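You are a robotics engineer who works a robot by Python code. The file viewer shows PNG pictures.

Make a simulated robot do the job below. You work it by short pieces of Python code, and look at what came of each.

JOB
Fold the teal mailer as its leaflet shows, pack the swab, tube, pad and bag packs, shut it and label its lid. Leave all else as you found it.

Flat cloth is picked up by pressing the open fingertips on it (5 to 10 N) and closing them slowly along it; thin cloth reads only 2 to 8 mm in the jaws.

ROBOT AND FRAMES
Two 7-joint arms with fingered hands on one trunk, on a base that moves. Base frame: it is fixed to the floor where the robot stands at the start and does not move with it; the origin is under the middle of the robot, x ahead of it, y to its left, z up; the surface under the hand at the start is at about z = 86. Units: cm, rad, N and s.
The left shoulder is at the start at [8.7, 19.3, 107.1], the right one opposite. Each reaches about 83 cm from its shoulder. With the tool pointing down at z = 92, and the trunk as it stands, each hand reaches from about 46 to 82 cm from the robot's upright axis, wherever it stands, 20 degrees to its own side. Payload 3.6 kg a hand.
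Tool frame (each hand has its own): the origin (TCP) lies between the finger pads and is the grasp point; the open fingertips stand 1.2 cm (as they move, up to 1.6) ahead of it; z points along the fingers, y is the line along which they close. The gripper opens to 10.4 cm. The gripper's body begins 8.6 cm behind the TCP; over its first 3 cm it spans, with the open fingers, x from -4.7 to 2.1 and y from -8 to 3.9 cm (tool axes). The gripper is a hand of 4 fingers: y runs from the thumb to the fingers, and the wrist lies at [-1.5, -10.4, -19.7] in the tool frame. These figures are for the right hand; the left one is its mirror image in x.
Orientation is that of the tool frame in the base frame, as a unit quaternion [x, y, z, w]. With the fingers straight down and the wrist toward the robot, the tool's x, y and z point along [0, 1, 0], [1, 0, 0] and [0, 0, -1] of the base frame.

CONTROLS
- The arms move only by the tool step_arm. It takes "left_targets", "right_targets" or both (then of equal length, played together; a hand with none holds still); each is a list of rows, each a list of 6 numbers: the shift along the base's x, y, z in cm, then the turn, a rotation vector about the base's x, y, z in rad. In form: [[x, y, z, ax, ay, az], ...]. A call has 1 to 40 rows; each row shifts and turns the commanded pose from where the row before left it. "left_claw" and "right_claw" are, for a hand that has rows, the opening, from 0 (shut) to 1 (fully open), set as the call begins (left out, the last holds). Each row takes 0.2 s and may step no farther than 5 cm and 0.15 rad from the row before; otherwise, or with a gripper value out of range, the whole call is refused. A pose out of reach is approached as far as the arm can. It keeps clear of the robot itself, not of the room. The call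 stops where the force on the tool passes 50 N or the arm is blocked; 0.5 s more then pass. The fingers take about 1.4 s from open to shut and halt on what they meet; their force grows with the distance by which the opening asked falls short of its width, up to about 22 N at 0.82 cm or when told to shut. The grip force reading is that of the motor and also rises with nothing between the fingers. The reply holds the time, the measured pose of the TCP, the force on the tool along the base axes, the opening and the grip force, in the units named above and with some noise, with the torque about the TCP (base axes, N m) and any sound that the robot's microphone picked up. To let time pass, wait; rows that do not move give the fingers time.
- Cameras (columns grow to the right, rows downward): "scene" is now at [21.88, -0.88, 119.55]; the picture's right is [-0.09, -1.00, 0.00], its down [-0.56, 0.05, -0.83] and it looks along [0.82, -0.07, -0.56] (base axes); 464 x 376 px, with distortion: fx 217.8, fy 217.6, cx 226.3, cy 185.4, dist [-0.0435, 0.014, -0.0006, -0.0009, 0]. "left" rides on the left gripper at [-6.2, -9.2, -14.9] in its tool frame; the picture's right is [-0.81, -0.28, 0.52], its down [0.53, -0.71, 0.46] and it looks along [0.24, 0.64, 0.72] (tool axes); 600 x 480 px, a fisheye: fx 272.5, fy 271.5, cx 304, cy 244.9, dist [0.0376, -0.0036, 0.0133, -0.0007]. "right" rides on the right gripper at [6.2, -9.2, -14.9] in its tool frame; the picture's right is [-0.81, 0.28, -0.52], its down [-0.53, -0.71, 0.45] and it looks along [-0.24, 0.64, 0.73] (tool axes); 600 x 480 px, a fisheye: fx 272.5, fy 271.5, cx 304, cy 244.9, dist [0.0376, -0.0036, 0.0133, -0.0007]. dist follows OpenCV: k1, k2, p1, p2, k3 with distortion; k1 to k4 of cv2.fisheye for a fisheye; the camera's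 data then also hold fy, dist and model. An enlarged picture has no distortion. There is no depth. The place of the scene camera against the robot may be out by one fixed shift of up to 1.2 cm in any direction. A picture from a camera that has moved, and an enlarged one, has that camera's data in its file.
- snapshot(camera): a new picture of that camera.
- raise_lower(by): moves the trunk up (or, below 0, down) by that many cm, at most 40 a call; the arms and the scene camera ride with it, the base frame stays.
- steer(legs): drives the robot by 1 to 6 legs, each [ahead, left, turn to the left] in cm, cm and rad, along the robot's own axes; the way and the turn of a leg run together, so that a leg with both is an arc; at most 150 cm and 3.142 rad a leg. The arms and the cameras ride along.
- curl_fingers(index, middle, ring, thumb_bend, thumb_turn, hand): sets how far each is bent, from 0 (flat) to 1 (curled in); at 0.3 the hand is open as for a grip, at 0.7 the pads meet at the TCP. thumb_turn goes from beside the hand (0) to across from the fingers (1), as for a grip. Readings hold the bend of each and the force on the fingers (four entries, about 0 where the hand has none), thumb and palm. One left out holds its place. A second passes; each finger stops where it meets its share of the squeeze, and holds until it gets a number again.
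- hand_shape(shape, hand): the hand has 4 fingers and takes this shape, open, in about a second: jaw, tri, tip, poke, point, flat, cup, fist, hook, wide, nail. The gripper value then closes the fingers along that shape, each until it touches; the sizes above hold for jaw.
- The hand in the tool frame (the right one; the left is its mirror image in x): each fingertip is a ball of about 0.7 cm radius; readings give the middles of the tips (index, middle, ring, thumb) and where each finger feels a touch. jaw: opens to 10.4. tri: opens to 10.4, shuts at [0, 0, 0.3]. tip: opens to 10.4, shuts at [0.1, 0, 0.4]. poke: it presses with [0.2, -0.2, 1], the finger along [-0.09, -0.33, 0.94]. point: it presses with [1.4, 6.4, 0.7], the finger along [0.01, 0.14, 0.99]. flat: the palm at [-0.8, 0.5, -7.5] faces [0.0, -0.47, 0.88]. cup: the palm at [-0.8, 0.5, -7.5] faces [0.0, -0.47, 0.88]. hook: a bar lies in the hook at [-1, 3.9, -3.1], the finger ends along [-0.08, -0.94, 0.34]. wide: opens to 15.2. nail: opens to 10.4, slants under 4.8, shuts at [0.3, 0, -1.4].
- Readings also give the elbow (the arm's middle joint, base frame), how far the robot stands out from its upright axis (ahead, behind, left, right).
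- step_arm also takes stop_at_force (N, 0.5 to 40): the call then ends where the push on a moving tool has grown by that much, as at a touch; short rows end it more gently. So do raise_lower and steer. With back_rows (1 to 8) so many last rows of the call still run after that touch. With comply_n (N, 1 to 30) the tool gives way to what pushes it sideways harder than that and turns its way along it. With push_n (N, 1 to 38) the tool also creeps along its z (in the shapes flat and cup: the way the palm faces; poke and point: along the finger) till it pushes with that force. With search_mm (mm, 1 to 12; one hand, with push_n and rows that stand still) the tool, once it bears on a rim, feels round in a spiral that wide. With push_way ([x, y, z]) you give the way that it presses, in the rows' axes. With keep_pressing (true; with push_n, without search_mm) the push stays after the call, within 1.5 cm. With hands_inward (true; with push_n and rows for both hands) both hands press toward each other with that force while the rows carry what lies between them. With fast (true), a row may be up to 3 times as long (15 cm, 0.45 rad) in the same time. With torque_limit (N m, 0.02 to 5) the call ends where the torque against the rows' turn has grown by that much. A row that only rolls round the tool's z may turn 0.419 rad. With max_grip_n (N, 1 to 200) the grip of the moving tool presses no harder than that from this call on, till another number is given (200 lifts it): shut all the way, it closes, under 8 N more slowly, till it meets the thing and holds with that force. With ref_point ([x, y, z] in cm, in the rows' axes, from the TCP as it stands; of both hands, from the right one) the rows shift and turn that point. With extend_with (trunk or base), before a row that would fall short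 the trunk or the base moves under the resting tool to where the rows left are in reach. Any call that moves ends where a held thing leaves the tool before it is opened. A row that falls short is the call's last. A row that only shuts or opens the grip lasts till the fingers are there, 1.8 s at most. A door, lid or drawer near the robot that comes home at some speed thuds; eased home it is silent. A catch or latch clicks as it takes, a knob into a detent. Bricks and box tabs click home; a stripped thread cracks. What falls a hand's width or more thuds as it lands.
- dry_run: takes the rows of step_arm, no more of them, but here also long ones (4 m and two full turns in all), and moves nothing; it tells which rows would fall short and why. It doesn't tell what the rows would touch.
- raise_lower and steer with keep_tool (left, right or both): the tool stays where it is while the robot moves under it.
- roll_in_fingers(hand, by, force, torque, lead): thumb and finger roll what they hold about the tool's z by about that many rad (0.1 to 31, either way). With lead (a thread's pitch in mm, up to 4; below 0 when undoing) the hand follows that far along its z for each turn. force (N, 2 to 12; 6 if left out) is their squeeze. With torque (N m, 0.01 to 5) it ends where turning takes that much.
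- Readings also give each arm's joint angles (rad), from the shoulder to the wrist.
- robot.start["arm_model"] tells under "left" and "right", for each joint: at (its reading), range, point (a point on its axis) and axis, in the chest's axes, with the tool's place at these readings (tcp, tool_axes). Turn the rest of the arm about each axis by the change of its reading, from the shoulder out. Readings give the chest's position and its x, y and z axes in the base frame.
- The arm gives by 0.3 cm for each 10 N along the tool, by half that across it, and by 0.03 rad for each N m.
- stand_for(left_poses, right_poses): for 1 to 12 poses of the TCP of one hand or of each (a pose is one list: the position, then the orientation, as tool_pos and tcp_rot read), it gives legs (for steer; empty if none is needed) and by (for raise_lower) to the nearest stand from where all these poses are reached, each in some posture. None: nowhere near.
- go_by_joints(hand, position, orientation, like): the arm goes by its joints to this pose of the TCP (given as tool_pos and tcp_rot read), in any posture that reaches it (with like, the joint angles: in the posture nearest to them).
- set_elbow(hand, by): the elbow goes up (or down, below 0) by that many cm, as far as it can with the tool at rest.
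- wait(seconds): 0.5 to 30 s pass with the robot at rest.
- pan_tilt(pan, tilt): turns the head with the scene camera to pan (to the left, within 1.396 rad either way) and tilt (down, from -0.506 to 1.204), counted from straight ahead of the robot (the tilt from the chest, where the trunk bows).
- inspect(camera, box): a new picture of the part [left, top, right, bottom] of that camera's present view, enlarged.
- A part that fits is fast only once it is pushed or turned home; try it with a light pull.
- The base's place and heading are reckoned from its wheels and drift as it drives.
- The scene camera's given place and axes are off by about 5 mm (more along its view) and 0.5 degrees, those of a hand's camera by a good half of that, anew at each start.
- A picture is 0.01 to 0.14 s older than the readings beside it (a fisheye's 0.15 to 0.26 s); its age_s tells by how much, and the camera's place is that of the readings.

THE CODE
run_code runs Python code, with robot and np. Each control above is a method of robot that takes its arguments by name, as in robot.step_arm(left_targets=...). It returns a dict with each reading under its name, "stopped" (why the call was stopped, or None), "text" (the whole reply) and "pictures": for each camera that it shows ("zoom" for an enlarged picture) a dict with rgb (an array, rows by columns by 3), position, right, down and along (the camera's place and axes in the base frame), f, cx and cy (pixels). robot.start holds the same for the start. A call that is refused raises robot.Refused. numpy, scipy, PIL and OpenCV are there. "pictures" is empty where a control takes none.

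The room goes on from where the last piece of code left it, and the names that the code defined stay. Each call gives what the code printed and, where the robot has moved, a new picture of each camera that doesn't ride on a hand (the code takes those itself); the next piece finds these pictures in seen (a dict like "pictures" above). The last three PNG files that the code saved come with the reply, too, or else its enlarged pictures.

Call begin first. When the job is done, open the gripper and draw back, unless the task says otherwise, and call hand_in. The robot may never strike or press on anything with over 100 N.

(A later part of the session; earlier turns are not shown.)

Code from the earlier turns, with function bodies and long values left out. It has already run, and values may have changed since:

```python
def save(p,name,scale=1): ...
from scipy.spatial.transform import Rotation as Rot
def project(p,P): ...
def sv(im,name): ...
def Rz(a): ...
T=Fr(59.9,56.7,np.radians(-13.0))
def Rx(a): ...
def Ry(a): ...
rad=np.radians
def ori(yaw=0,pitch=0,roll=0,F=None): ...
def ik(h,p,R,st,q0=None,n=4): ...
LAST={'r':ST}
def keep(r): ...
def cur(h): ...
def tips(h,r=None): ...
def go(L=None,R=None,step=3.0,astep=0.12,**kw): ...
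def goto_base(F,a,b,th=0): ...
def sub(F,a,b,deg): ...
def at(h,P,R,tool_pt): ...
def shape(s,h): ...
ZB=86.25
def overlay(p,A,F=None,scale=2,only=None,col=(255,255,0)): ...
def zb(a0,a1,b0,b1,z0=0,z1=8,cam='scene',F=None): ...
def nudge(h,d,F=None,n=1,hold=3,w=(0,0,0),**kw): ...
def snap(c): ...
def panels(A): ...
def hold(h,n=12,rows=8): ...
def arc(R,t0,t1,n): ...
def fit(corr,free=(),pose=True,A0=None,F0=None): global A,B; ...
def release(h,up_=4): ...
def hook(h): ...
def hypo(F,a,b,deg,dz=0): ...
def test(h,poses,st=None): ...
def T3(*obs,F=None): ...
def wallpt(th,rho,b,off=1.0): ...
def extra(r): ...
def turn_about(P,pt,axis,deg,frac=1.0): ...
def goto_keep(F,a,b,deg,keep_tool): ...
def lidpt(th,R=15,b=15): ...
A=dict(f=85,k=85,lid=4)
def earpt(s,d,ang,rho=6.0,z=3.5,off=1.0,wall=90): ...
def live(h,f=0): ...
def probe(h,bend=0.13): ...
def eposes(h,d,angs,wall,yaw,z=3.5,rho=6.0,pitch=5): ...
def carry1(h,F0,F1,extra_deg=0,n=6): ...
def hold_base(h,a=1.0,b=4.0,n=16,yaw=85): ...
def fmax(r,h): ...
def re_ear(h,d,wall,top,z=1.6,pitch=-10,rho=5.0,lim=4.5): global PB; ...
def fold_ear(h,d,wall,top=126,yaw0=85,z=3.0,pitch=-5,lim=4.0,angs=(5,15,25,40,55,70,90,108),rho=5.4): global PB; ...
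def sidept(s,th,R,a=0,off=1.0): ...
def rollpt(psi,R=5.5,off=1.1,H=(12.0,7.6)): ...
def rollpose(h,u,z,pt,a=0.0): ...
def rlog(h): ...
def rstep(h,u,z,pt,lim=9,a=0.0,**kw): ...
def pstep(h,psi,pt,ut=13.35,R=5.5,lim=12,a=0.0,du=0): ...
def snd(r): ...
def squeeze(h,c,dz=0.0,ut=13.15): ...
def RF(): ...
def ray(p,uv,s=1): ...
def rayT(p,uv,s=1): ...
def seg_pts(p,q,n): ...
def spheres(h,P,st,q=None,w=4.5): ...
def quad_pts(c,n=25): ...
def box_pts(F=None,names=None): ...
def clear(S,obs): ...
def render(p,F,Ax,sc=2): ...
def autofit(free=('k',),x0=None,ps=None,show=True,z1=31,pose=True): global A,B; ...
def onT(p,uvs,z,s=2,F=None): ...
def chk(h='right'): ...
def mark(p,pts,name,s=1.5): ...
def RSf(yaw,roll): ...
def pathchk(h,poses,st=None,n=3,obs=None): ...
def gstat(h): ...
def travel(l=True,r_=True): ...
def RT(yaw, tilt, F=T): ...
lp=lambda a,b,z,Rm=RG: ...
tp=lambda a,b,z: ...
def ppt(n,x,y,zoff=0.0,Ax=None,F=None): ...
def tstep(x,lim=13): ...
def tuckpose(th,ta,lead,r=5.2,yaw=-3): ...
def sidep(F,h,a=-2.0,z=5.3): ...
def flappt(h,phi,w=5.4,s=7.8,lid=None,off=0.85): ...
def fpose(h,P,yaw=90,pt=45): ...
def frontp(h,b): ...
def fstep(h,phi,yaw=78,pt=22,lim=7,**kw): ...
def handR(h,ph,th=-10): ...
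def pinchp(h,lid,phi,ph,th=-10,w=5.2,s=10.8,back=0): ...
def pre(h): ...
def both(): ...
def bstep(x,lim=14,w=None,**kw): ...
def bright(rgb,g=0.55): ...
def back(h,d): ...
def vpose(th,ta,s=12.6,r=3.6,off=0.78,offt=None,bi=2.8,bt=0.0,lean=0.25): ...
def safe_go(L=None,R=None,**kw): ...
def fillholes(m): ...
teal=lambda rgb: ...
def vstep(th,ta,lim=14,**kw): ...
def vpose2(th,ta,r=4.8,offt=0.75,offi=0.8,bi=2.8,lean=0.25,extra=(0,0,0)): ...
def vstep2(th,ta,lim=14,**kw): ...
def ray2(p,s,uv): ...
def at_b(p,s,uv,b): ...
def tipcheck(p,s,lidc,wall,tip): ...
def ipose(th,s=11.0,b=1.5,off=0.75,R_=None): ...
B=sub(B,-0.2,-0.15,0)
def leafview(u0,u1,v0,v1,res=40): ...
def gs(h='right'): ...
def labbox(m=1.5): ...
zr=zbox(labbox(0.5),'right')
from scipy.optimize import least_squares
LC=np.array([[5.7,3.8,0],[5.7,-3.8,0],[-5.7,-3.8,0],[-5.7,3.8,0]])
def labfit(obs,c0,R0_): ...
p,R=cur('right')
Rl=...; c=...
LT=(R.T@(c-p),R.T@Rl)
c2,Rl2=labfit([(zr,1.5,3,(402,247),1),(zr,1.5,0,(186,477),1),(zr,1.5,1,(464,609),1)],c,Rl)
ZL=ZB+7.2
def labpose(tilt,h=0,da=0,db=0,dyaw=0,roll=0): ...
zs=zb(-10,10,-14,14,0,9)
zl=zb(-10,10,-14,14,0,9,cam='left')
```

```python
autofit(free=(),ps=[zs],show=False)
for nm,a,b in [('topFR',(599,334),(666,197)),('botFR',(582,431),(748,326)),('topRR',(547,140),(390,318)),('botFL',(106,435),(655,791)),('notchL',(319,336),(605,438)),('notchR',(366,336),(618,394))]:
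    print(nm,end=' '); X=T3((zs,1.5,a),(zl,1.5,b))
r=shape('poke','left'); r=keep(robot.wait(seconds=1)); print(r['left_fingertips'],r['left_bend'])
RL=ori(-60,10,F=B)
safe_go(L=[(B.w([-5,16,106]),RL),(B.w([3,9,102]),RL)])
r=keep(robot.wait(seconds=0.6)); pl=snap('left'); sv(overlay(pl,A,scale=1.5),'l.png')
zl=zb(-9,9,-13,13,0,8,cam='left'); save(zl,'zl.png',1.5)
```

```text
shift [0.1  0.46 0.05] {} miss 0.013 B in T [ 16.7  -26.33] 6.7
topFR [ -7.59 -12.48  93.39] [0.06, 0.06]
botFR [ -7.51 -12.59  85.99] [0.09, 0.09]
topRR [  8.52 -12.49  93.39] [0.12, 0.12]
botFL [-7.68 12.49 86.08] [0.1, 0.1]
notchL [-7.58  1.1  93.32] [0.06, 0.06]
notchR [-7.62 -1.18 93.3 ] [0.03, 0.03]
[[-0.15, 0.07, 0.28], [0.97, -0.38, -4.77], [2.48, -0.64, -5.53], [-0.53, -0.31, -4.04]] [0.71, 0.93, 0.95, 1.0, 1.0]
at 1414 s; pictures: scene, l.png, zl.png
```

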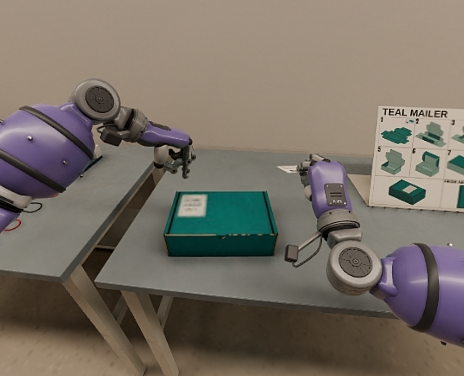

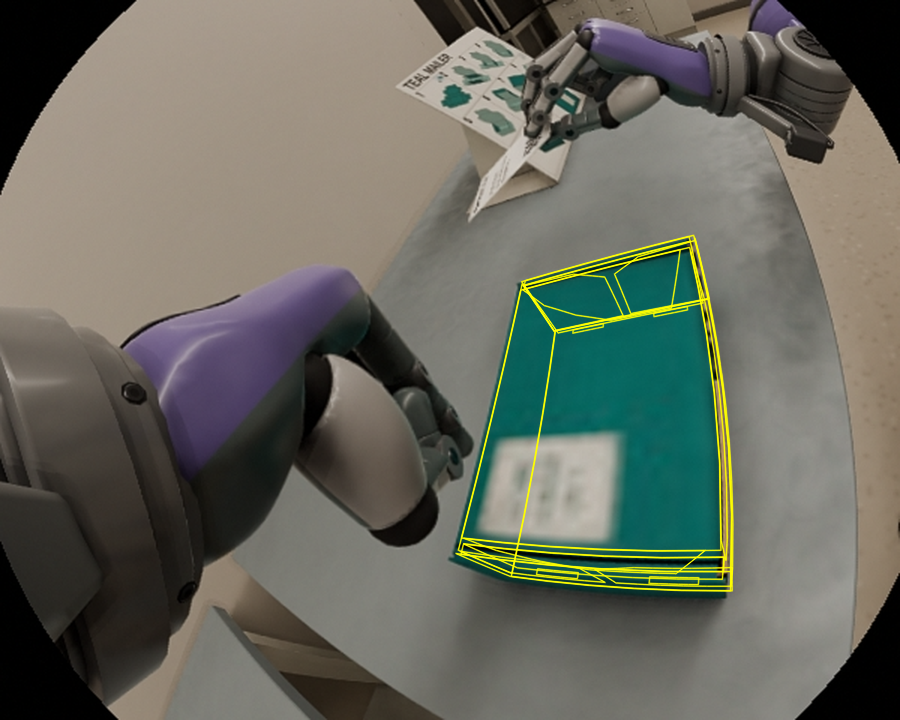

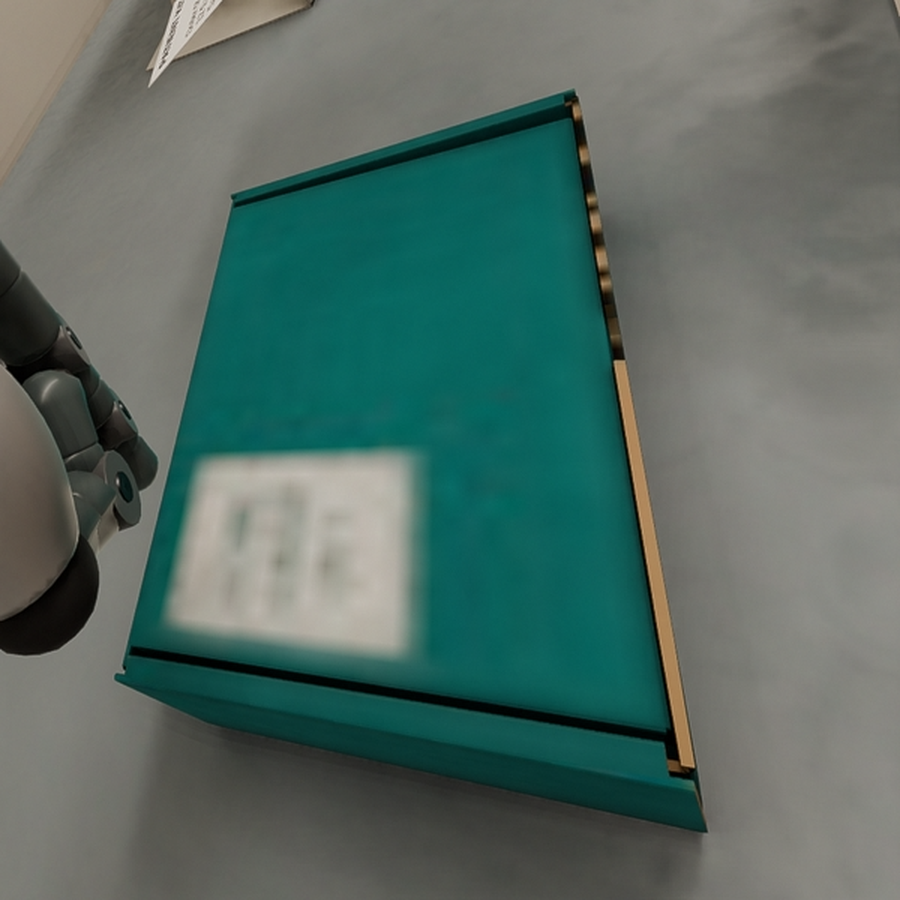

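```python
Q={}
for nm,a,b in [('topFR',(599,334),(576,90)),('topRR',(547,140),(231,196)),('topRL',(143,141),(115,677)),('botFL',(106,435),(707,831)),('notchL',(319,336),(620,360)),('lidFL',(112,335),(670,731)),('lidRL',(161,143),(134,647)),('lidRR',(529,142),(232,208))]:
    print(nm,end=' '); Q[nm]=T3((zs,1.5,a),(zl,1.5,b))
print('left cam only, on z');
for nm,uv,z in [('topFR',(576,90),93.55),('topRR',(231,196),93.55),('topRL',(115,677),93.55),('botFL',(707,831),86.05),('notchL',(620,360),93.5)]: print(nm,onT(zl,[uv],z,1.5,F=B))
```

```text
topFR [ -7.76 -12.41  93.38] [0.08, 0.08]
topRR [  8.68 -12.57  93.18] [0.05, 0.05]
topRL [ 8.93 12.71 92.97] [0.0, 0.0]
botFL [-7.64 12.65 85.78] [0.11, 0.11]
notchL [-7.66  1.17 93.21] [0.1, 0.1]
lidFL [-7.34 11.44 92.94] [0.22, 0.22]
lidRL [ 8.39 11.54 93.11] [0.1, 0.1]
lidRR [  8.35 -11.39  93.28] [0.05, 0.05]
left cam only, on z
topFR [[ -7.81 -12.08  93.55]]
topRR [[  8.45 -12.16  93.55]]
topRL [[ 8.48 12.79 93.55]]
botFL [[-7.7  12.78 86.05]]
notchL [[-7.73  1.46 93.5 ]]
at 1414 s; pictures: none, as the robot has not moved
```

```python
B=sub(B,0.42,0.15,0); ZL=93.4
P=labpose(20,2.5); print(B.l(P[0]), (B.R.T@P[1][:,2]).round(2))
safe_go(R=[labpose(20,6),P],step=1.5,astep=0.05,ok_stop=True)
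r=keep(robot.wait(seconds=0.8)); gs()
def labnow():
    p,R=cur('right'); return p+(LT[0]+LC@LT[1].T)@R.T
print(B.l(labnow()))
def views(tag=''):
    zs=zb(-9,9,-13,13,5,12); zl=zb(-10,9,-9,5,5,13,cam='left'); zr=zb(-9,8,-7,3,6,12,cam='right')
    return zs,zl,zr
zs,zl,zr=views()
for p_,n in((zs,'zs'),(zl,'zl'),(zr,'zr')): mark(p_,np.r_[labnow(),B.w(LC+[0,-2,ZL])],n+'.png')
```

```text
[-4.19 -1.84 99.37] [ 0.97 -0.01 -0.26]
right w 0.01 grip 6.9 ff [2.9, 2.7, 0.0, 0.0, 5.7, 0.1] F [-0.2  0.2 -0.3] tq [0.0, -0.01, 0.02] tips [[0.87, 0.52, 0.34], [-0.96, 0.59, 0.3], [-2.49, -0.44, -6.62], [-0.03, -0.63, 0.21]] []
[[ 5.88  1.9  95.91]
 [ 5.92 -5.7  95.96]
 [-4.79 -5.73 99.86]
 [-4.83  1.87 99.81]]
at 1418 s; pictures: scene, zs.png, zl.png, zr.png
```

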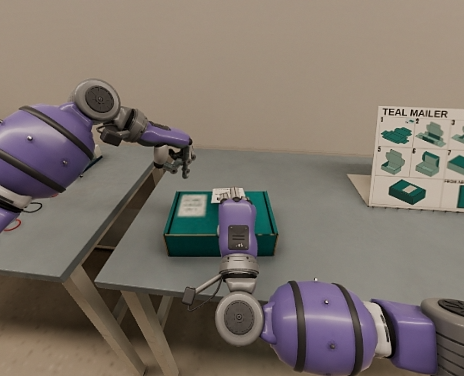

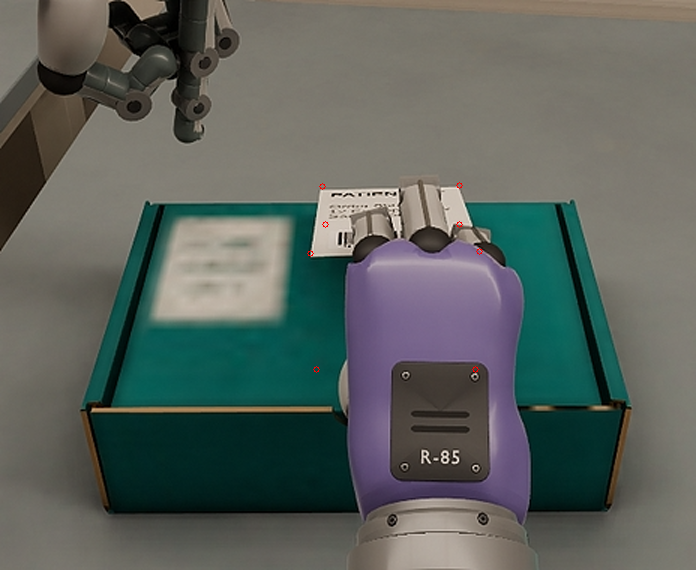

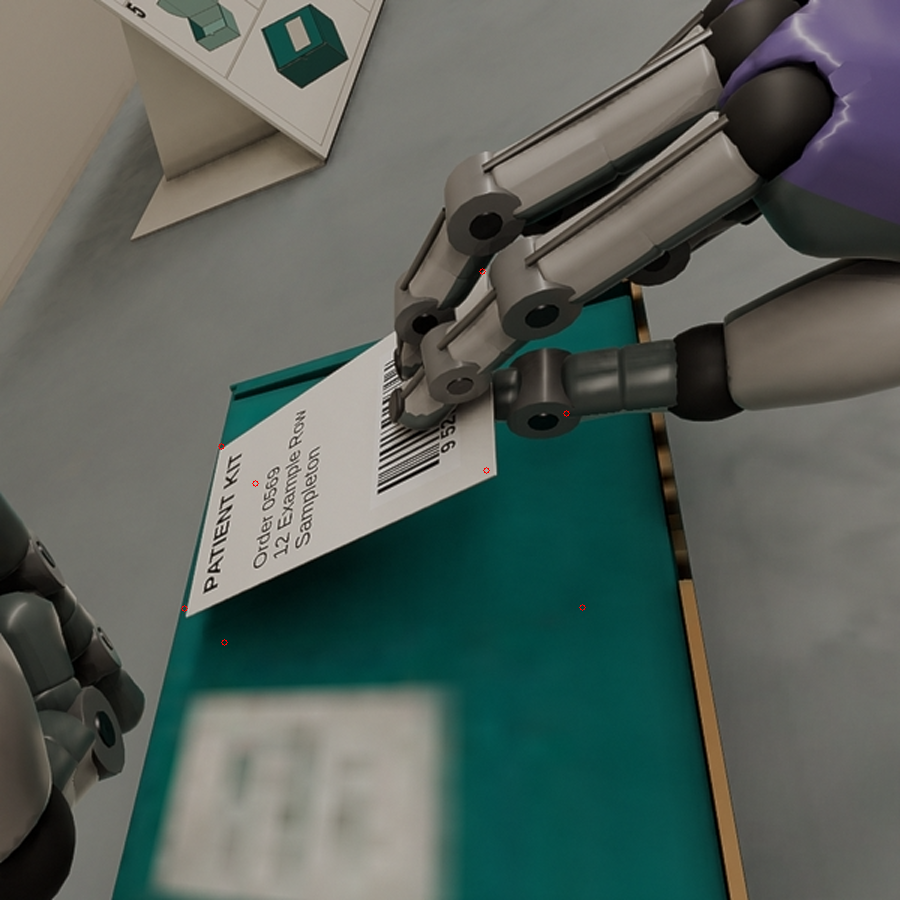

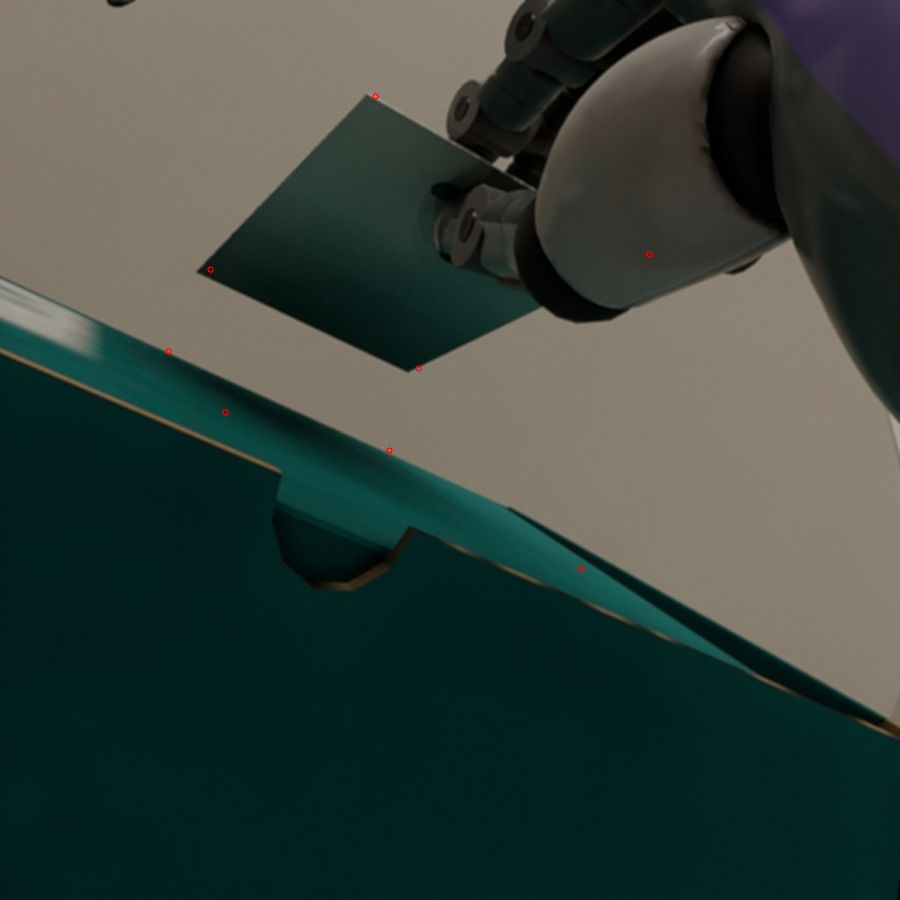

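```python
p,R=cur('right'); c0=p+R@LT[0]
c,Rl=labfit([(zr,1.5,0,(197,271),.5),(zr,1.5,1,(408,372),.5),(zr,1.5,3,(367,95),.5),(zs,1.5,0,(320,189),1),(zs,1.5,1,(459,188),1),(zs,1.5,3,(311,256),1),(zl,1.5,0,(187,616),1),(zl,1.5,1,(221,448),1),(zl,1.5,3,(496,475),1)],c0,R@LT[1])
print(B.l(c+LC@Rl.T),Rot.from_matrix(B.R.T@Rl).as_euler('ZYX',degrees=True))
LT=(R.T@(c-p),R.T@Rl)
go(R=labpose(19,0.5),step=0.5,astep=0.02,ok_stop=True); r=keep(robot.wait(seconds=0.6))
P=labpose(19,0.4); go(R=P,step=0.5,astep=0.02,ok_stop=True); r=keep(robot.wait(seconds=0.6)); gs()
print(B.l(labnow()))
zs,zl,zr=views()
for p_,n in((zs,'zs'),(zl,'zl'),(zr,'zr')): mark(p_,np.r_[labnow(),B.w(LC+[0,-2,ZL])],n+'.png')
```

```text
res [ 0.12  0.02  0.09 -0.02  0.06  0.07  0.    0.03 -0.12 -0.06 -0.07  0.06  0.04 -0.1   0.04  0.1  -0.09 -0.02]
[[ 5.79  2.02 95.75]
 [ 5.91 -5.58 95.81]
 [-4.81 -5.72 99.7 ]
 [-4.93  1.88 99.63]] [ 0.74 19.9  -0.55]
right w 0.01 grip 7.5 ff [2.8, 2.7, 0.0, 0.1, 5.4, 0.0] F [ 0.1 -0.1  0. ] tq [0.02, 0.05, 0.02] tips [[0.87, 0.52, 0.34], [-0.95, 0.5, 0.4], [-2.49, -0.44, -6.62], [0.03, -0.59, 0.22]] []
[[ 5.54  1.8  93.95]
 [ 5.52 -5.8  93.95]
 [-5.25 -5.78 97.68]
 [-5.23  1.82 97.68]]
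at 1422 s; pictures: scene, zs.png, zl.png, zr.png
```

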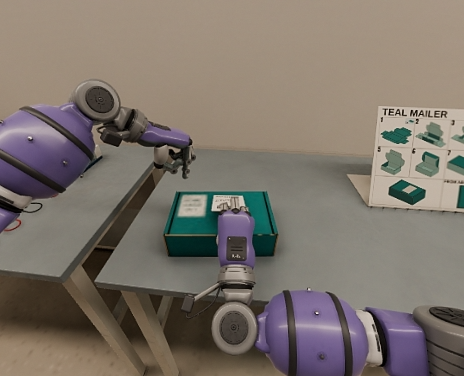

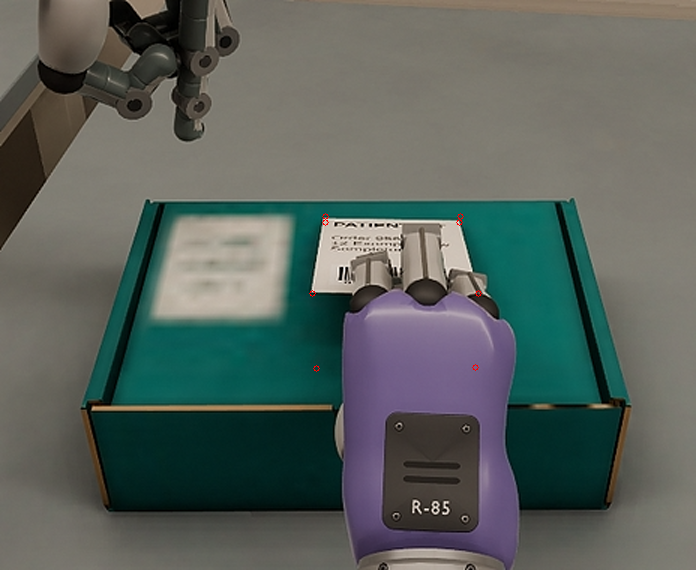

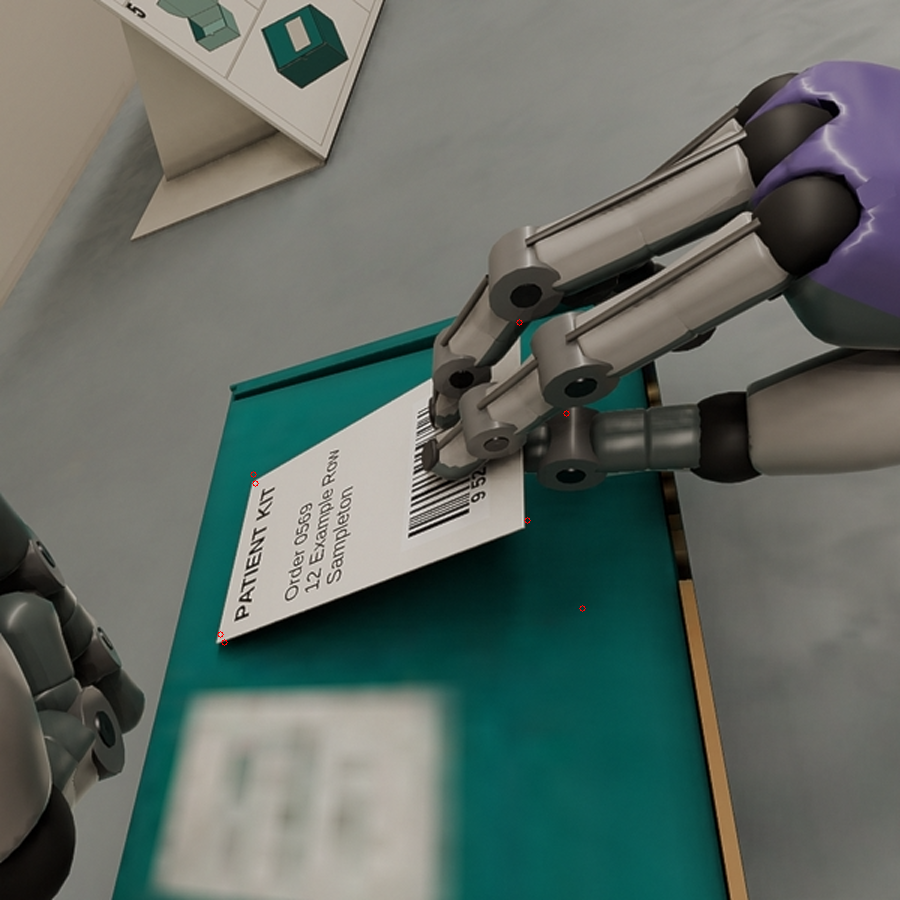

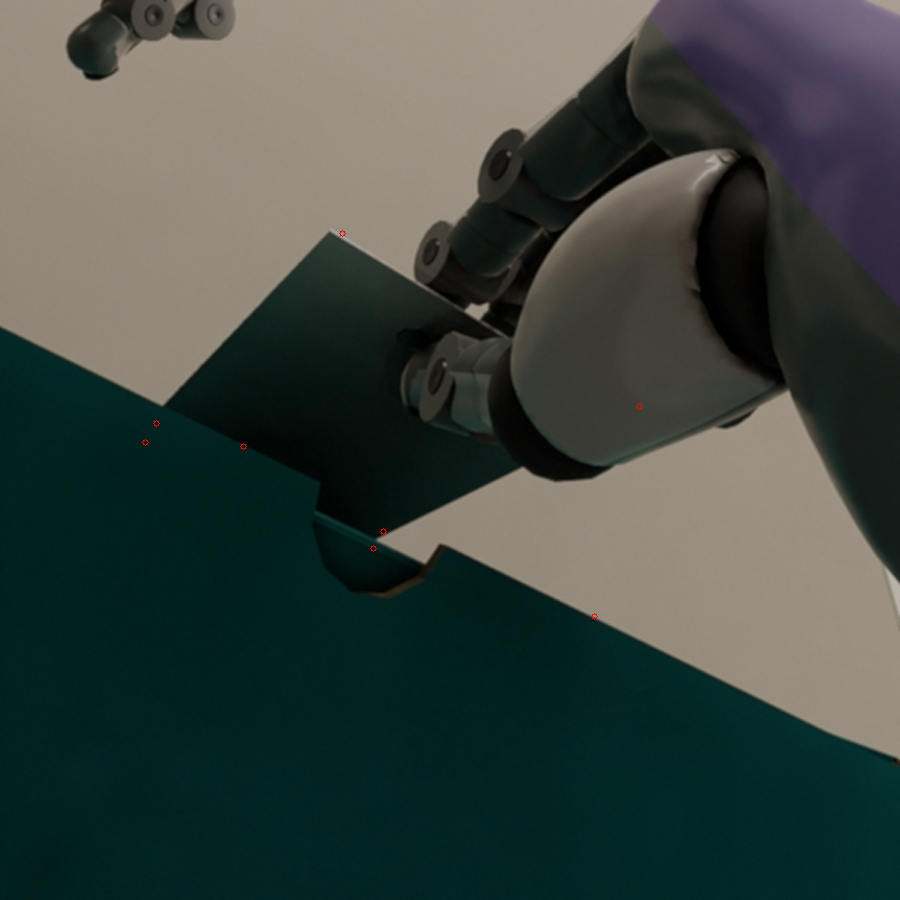

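```python
r=nudge('right',[0,0,-1.0],F=B,n=4,hold=3,stop_at_force=2.5); gs()
zs,zl,zr=views()
for p_,n in((zs,'zs'),(zl,'zl'),(zr,'zr')): mark(p_,B.w(LC+[0,-2,ZL]),n+'.png')
print(B.l(tips('right')))
```

```text
right w 0.01 grip 7.0 ff [2.7, 2.8, 0.0, 0.1, 5.4, 0.1] F [0.2 0.1 0. ] tq [0.01, -0.04, 0.0] tips [[0.87, 0.52, 0.34], [-0.95, 0.5, 0.4], [-2.49, -0.44, -6.62], [0.06, -0.63, 0.27]] []
[[ -3.76  -0.9   96.58]
 [ -3.76  -2.72  96.49]
 [-10.84  -4.09  97.25]
 [ -4.13  -1.67  95.46]]
at 1423 s; pictures: scene, zs.png, zl.png, zr.png
```

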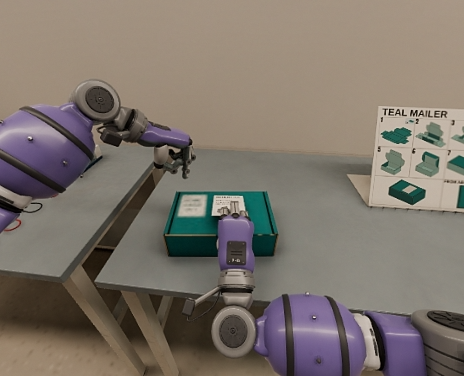

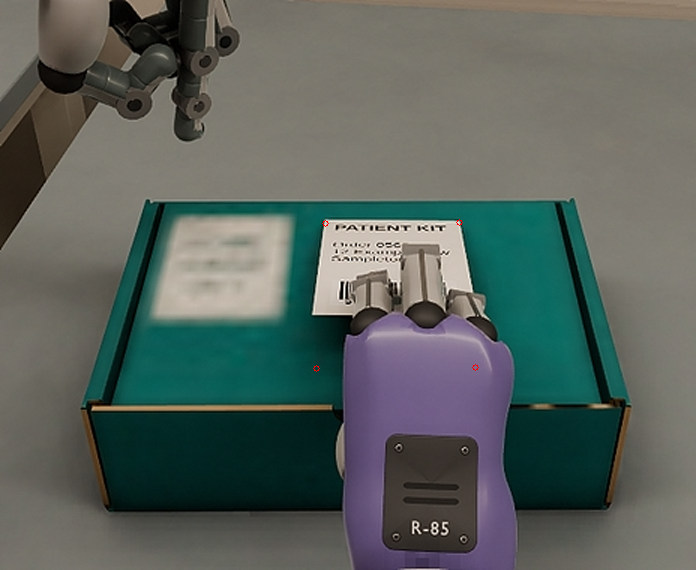

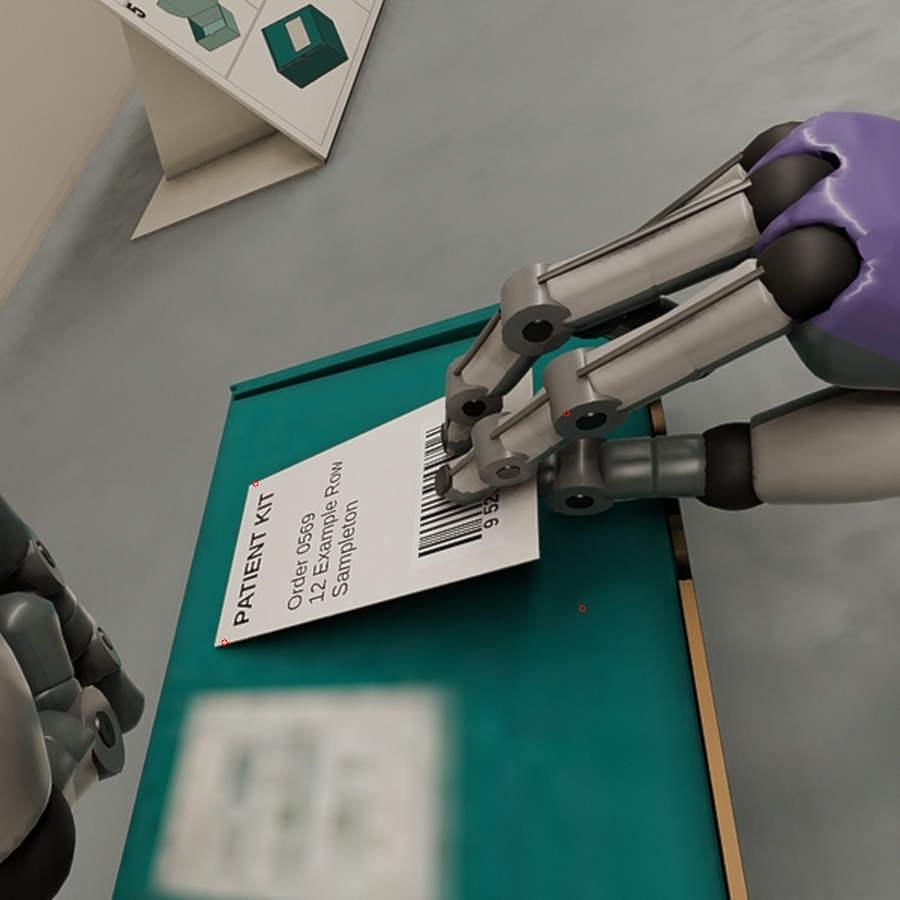

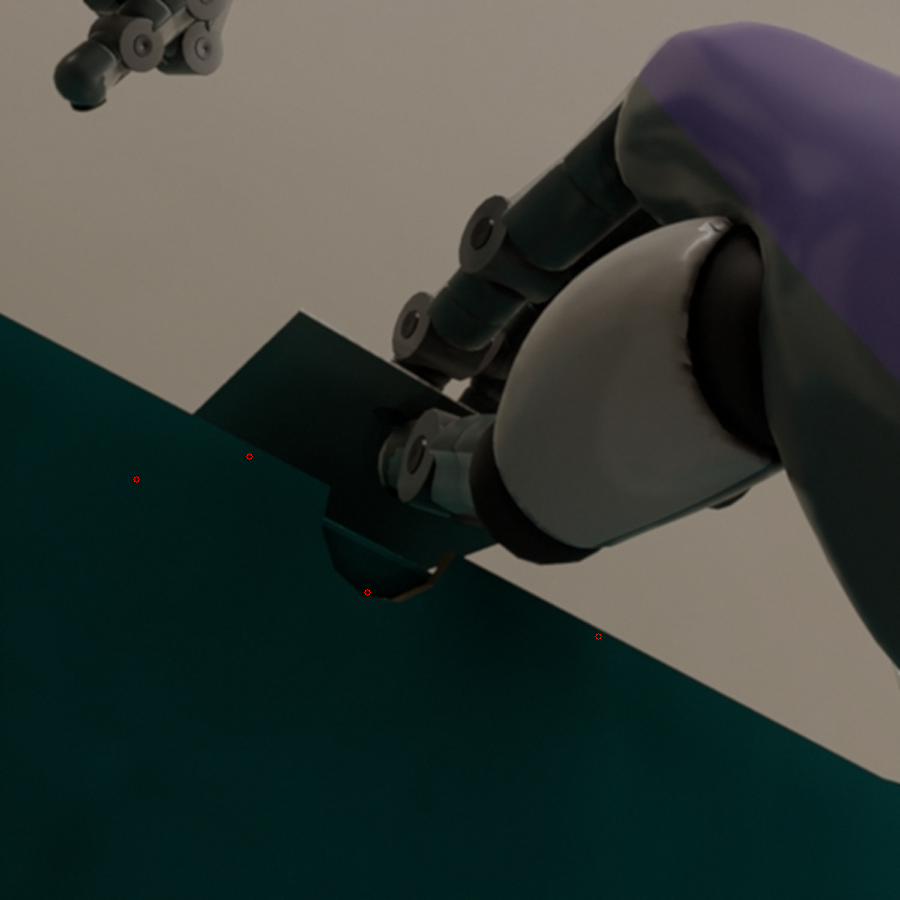

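```python
nudge('right',[-0.15,0,0],F=B,n=1,hold=2)
tl=live('left'); print(tl)
def LP(a,b,z,R_=None): return at('left',B.w([a,b,z]),RL if R_ is None else R_,live('left'))
safe_go(L=[LP(4.5,2,99),LP(4.5,-2,96.0)],step=1.5)
keep(robot.wait(seconds=0.5)); go(L=LP(4.5,-2,95.2),step=0.5); keep(robot.wait(seconds=0.5))
for i in range(8):
    r=nudge('left',[0,0,-0.15],n=1,hold=3); f=r['left_finger forces'][0]; print(B.l(tips('left')[0]),f,r['left_mean force'],r['right_finger forces'])
    if f>1.0: break
zs,zl,zr=views()
for p_,n in((zs,'zs'),(zl,'zl')): mark(p_,B.w(LC+[0,-2,ZL]),n+'.png')
```

```text
[0.15 0.07 0.28]
[ 4.52 -2.08 95.  ] 0.0 [0.14, 0.2, 0.02] [3.1, 2.7, 0.0, 0.0, 5.6, 0.0]
[ 4.53 -2.12 94.83] 0.1 [-0.06, 0.05, -0.16] [3.2, 2.6, 0.0, 0.1, 5.7, 0.0]
[ 4.5  -2.13 94.81] 0.1 [-0.05, 0.03, -0.35] [3.1, 2.7, 0.0, 0.0, 5.7, 0.0]
[ 4.45 -2.13 94.52] 0.5 [-0.08, 0.12, 0.25] [3.0, 2.7, 0.0, 0.1, 5.8, 0.0]
[ 4.45 -2.14 94.51] 2.2 [0.43, 0.13, 1.81] [2.9, 2.6, 0.1, 0.1, 5.8, 0.0]
at 1433 s; pictures: scene, zs.png, zl.png
```

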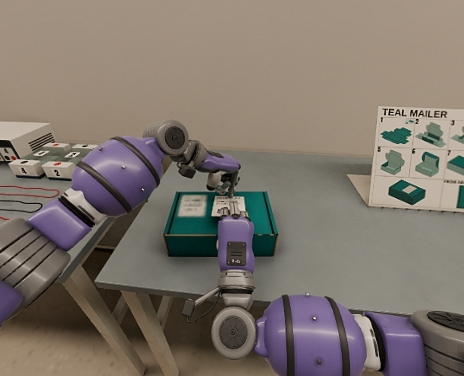

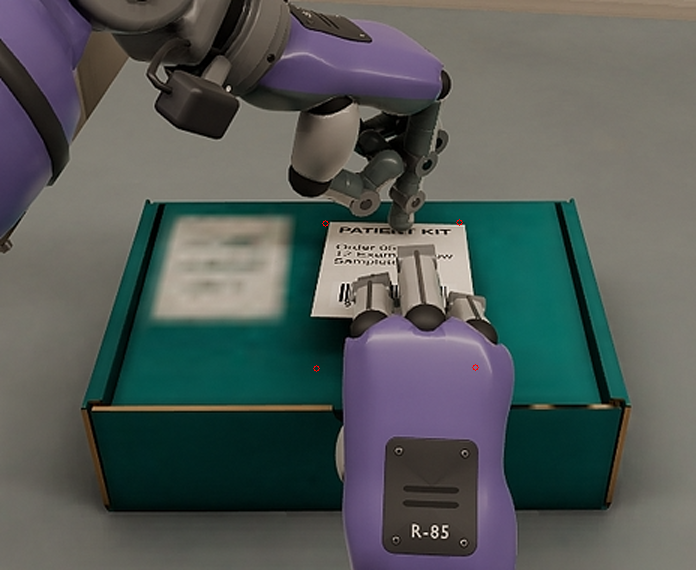

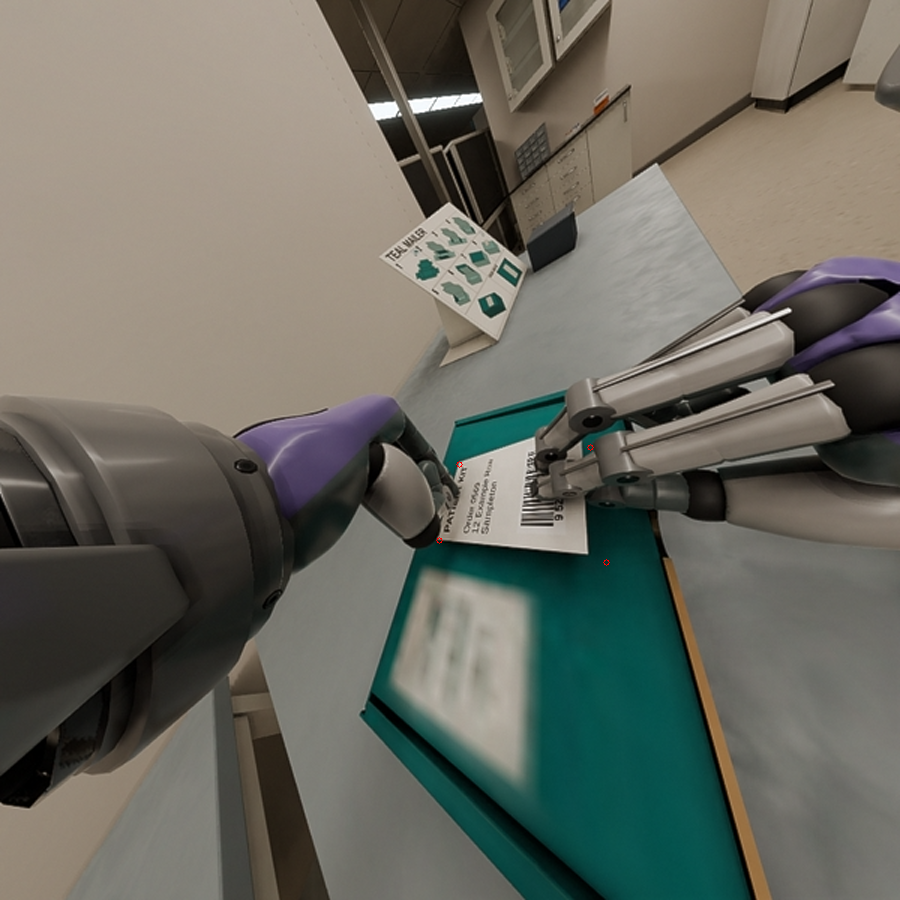

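```python
r=nudge('left',[0,0.25,0],F=B,n=2,hold=3); gs('left')
zs=zb(-9,9,-13,13,5,12); mark(zs,B.w(LC+[0,-2,ZL]),'zs0.png')
r=hold('left',2,rows=4)
print(LAST['r']['right_bend'])
r=keep(robot.curl_fingers(hand='right',index=0.55,middle=0.55)); gs(); gs('left'); print(r['stopped'],r['right_bend'],[k for k in r if 'press' in k])
zs,zl,zr=views()
mark(zs,B.w(LC+[0,-2,ZL]),'zs.png'); save(zr,'zr.png',1.2)
```

```text
left w 0.0 grip 0.0 ff [2.8, 0.0, 0.0, 0.0, 0.0, 0.0] F [ 0.7 -0.4  2.6] tq [-0.02, -0.03, 0.01] tips [[-0.27, 0.06, 0.25], [0.97, -0.38, -4.77], [2.48, -0.64, -5.53], [-0.53, -0.31, -4.04]] []
hold left [1.8, 0.0, 0.1, 0.1, 0.1, 0.0] [0.8, 0.0, 1.7]
[0.7, 0.71, 1.0, 0.7, 1.0]
right w 0.52 grip 0.3 ff [0.0, 0.0, 0.2, 0.1, 0.3, 0.0] F [-0.1 -0.  -0.3] tq [-0.01, -0.03, 0.03] tips [[0.86, 1.22, 0.4], [-0.68, 1.28, 0.37], [-2.49, -0.44, -6.62], [0.03, -0.6, 0.32]] []
left w 0.0 grip 0.1 ff [2.3, 0.0, 0.1, 0.0, 0.1, 0.0] F [ 1.  -0.4  2.4] tq [-0.01, 0.05, -0.05] tips [[-0.43, -0.68, 0.06], [0.97, -0.38, -4.77], [2.48, -0.64, -5.53], [-0.53, -0.31, -4.04]] []
None [0.66, 0.66, 1.0, 0.7, 1.0] ['left_still pressing with']
at 1437 s; pictures: scene, zs0.png, zs.png, zr.png
```

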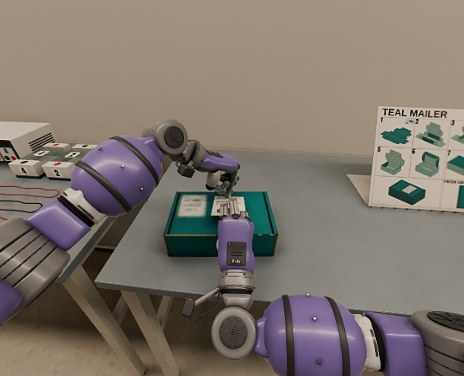

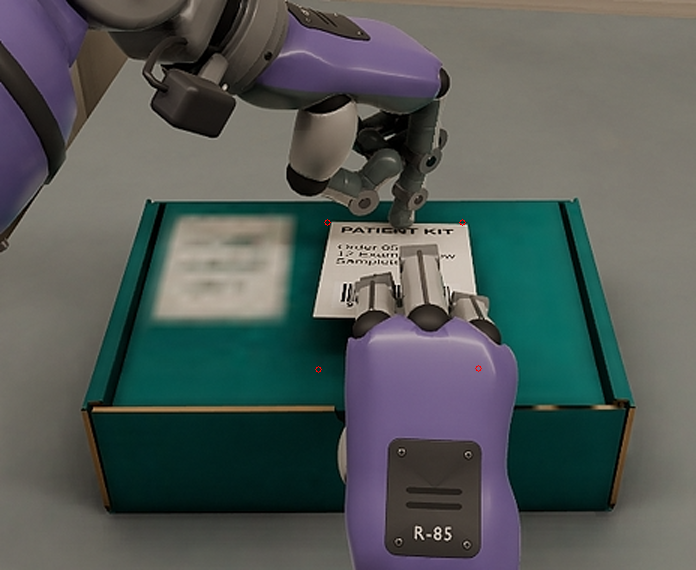

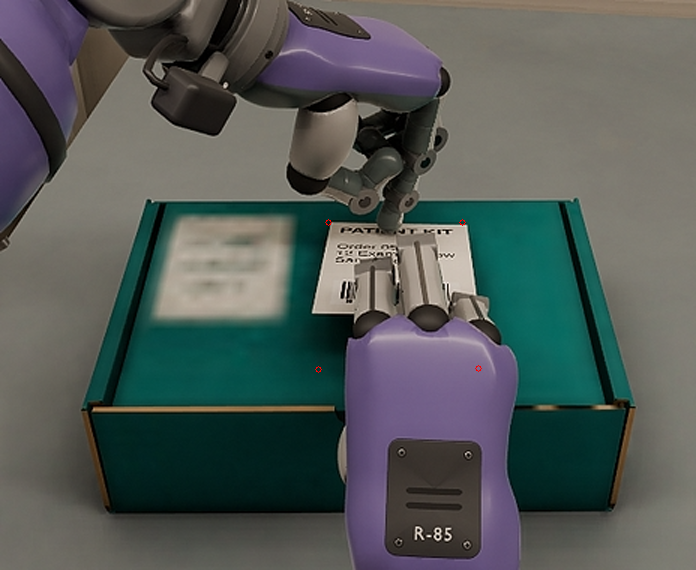

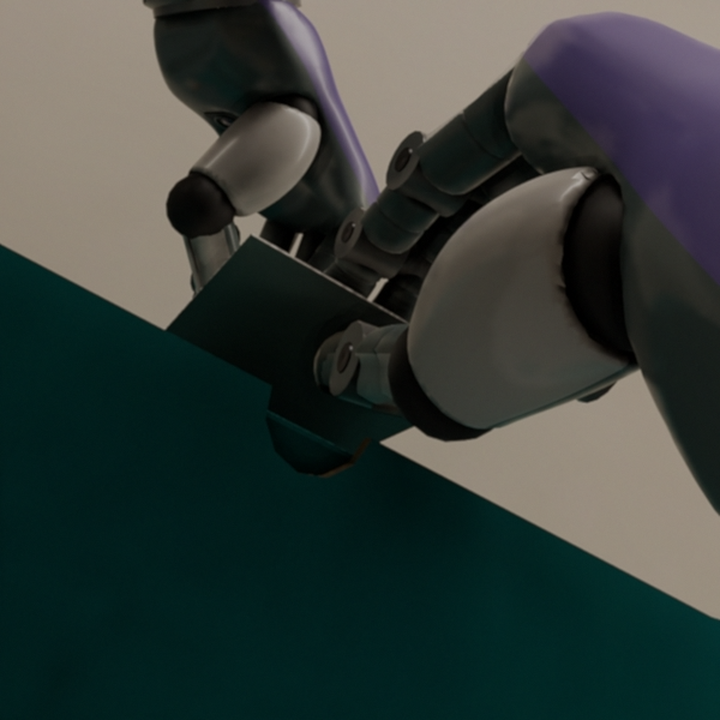

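```python
r=nudge('right',[-0.8,0,0],F=B,n=3,hold=1); gs(); gs('left')
zs=zb(-9,9,-13,13,5,12); mark(zs,B.w(LC+[0,-2,ZL]),'zs0.png')
r=nudge('right',[-2.4,0,0.1],F=B,n=6,hold=3); gs(); gs('left'); print(snd(r))
zs,zl,zr=views()
mark(zs,B.w(LC+[0,-2,ZL]),'zs.png'); mark(zl,B.w(LC+[0,-2,ZL]),'zl.png')
```

```text
right w 1.74 grip 0.2 ff [0.0, 0.1, 0.1, 0.0, 0.4, 0.1] F [ 0.3 -0.1 -1.1] tq [0.01, -0.01, 0.03] tips [[1.01, 2.43, 0.45], [-0.58, 2.29, 0.29], [-2.49, -0.44, -6.62], [0.03, -0.7, 0.2]] []
left w 0.0 grip 0.1 ff [2.2, 0.0, 0.1, 0.1, 0.0, 0.0] F [-0.3 -0.2  2.4] tq [-0.01, 0.02, 0.03] tips [[-0.43, -0.68, 0.06], [0.97, -0.38, -4.77], [2.48, -0.64, -5.53], [-0.53, -0.31, -4.04]] []
right w 1.9 grip 0.1 ff [0.0, 0.1, 0.0, 0.1, 0.0, 0.0] F [-0.3 -0.  -0.1] tq [-0.03, 0.0, 0.01] tips [[0.73, 2.59, 0.48], [-0.88, 2.66, 0.42], [-2.49, -0.44, -6.62], [0.03, -0.7, 0.2]] []
left w 0.0 grip 0.1 ff [1.3, 0.1, 0.1, 0.0, 0.0, 0.0] F [0.2 0.1 0.7] tq [-0.02, 0.0, 0.02] tips [[-0.18, 0.06, 0.26], [0.97, -0.38, -4.77], [2.48, -0.64, -5.53], [-0.53, -0.31, -4.04]] []
[]
at 1440 s; pictures: scene, zs0.png, zs.png, zl.png
```

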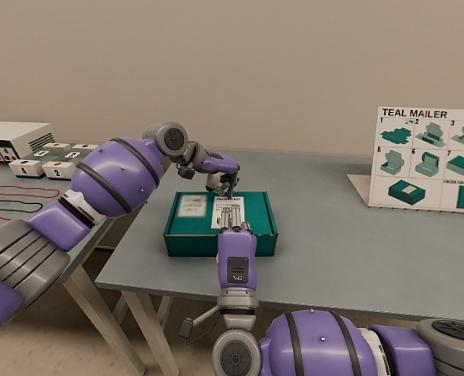

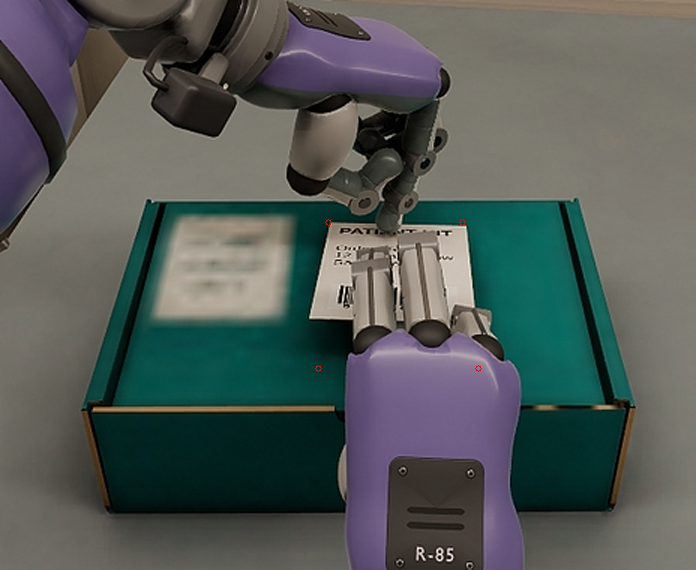

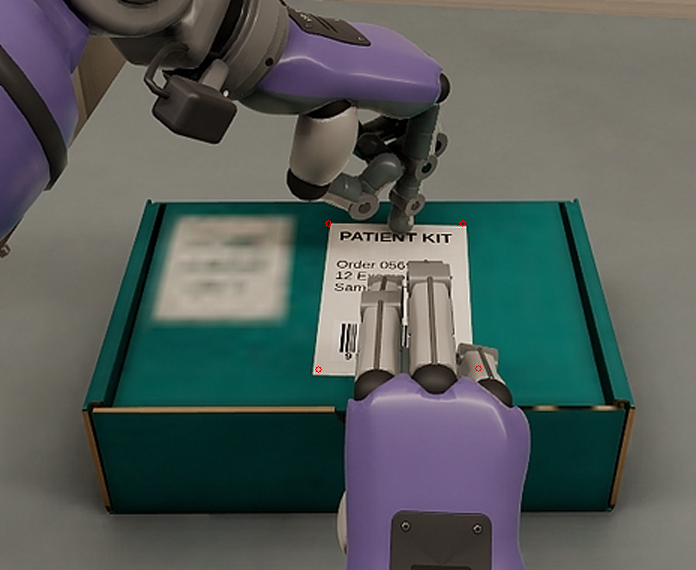

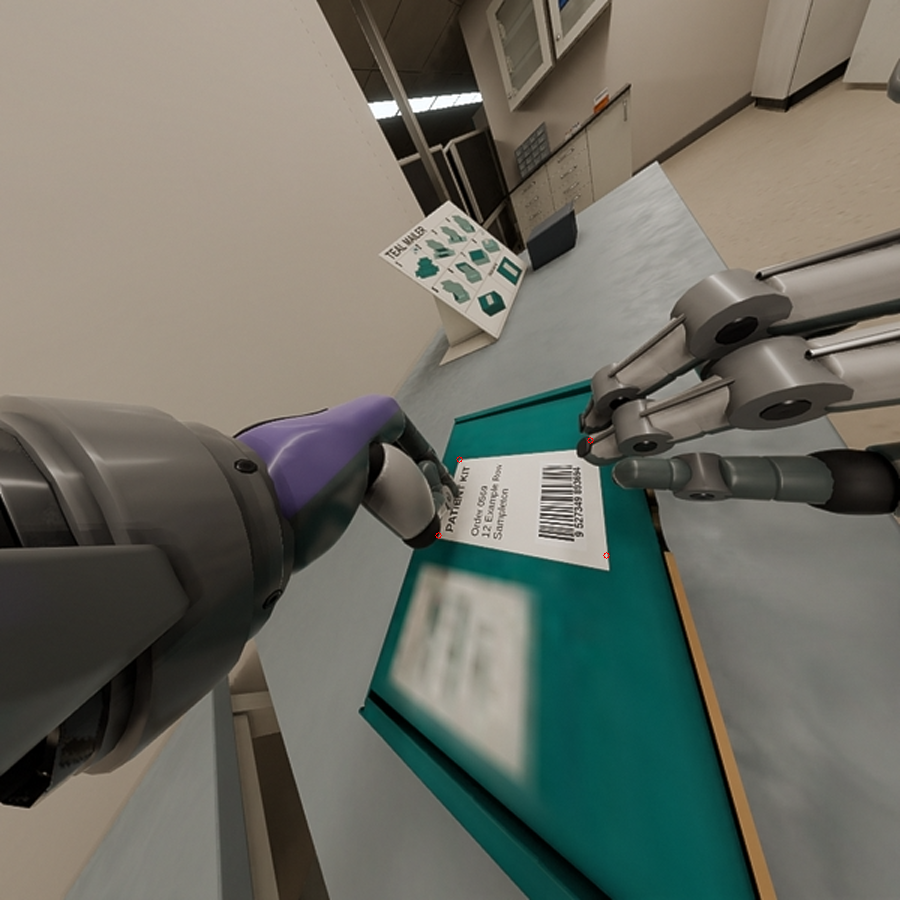

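```python
r=nudge('left',[0,0,2],n=4,hold=1); print([k for k in r if 'press' in k])
p,R=cur('right')
safe_go(R=[(p+B.R@[0,0,4],R),(B.w([-3,-20,103]),ori(10,65,F=B))],step=2)
safe_go(L=(B.w([3,9,102]),RL))
keep(robot.wait(seconds=0.6))
zs=zb(-9,9,-13,13,0,8); zl=zb(-9,9,-13,13,5,8,cam='left')
save(zs,'zs.png',1.5); save(zl,'zl.png',1.5)
```

```text
[]
at 1446 s; pictures: scene, zs.png, zl.png
```

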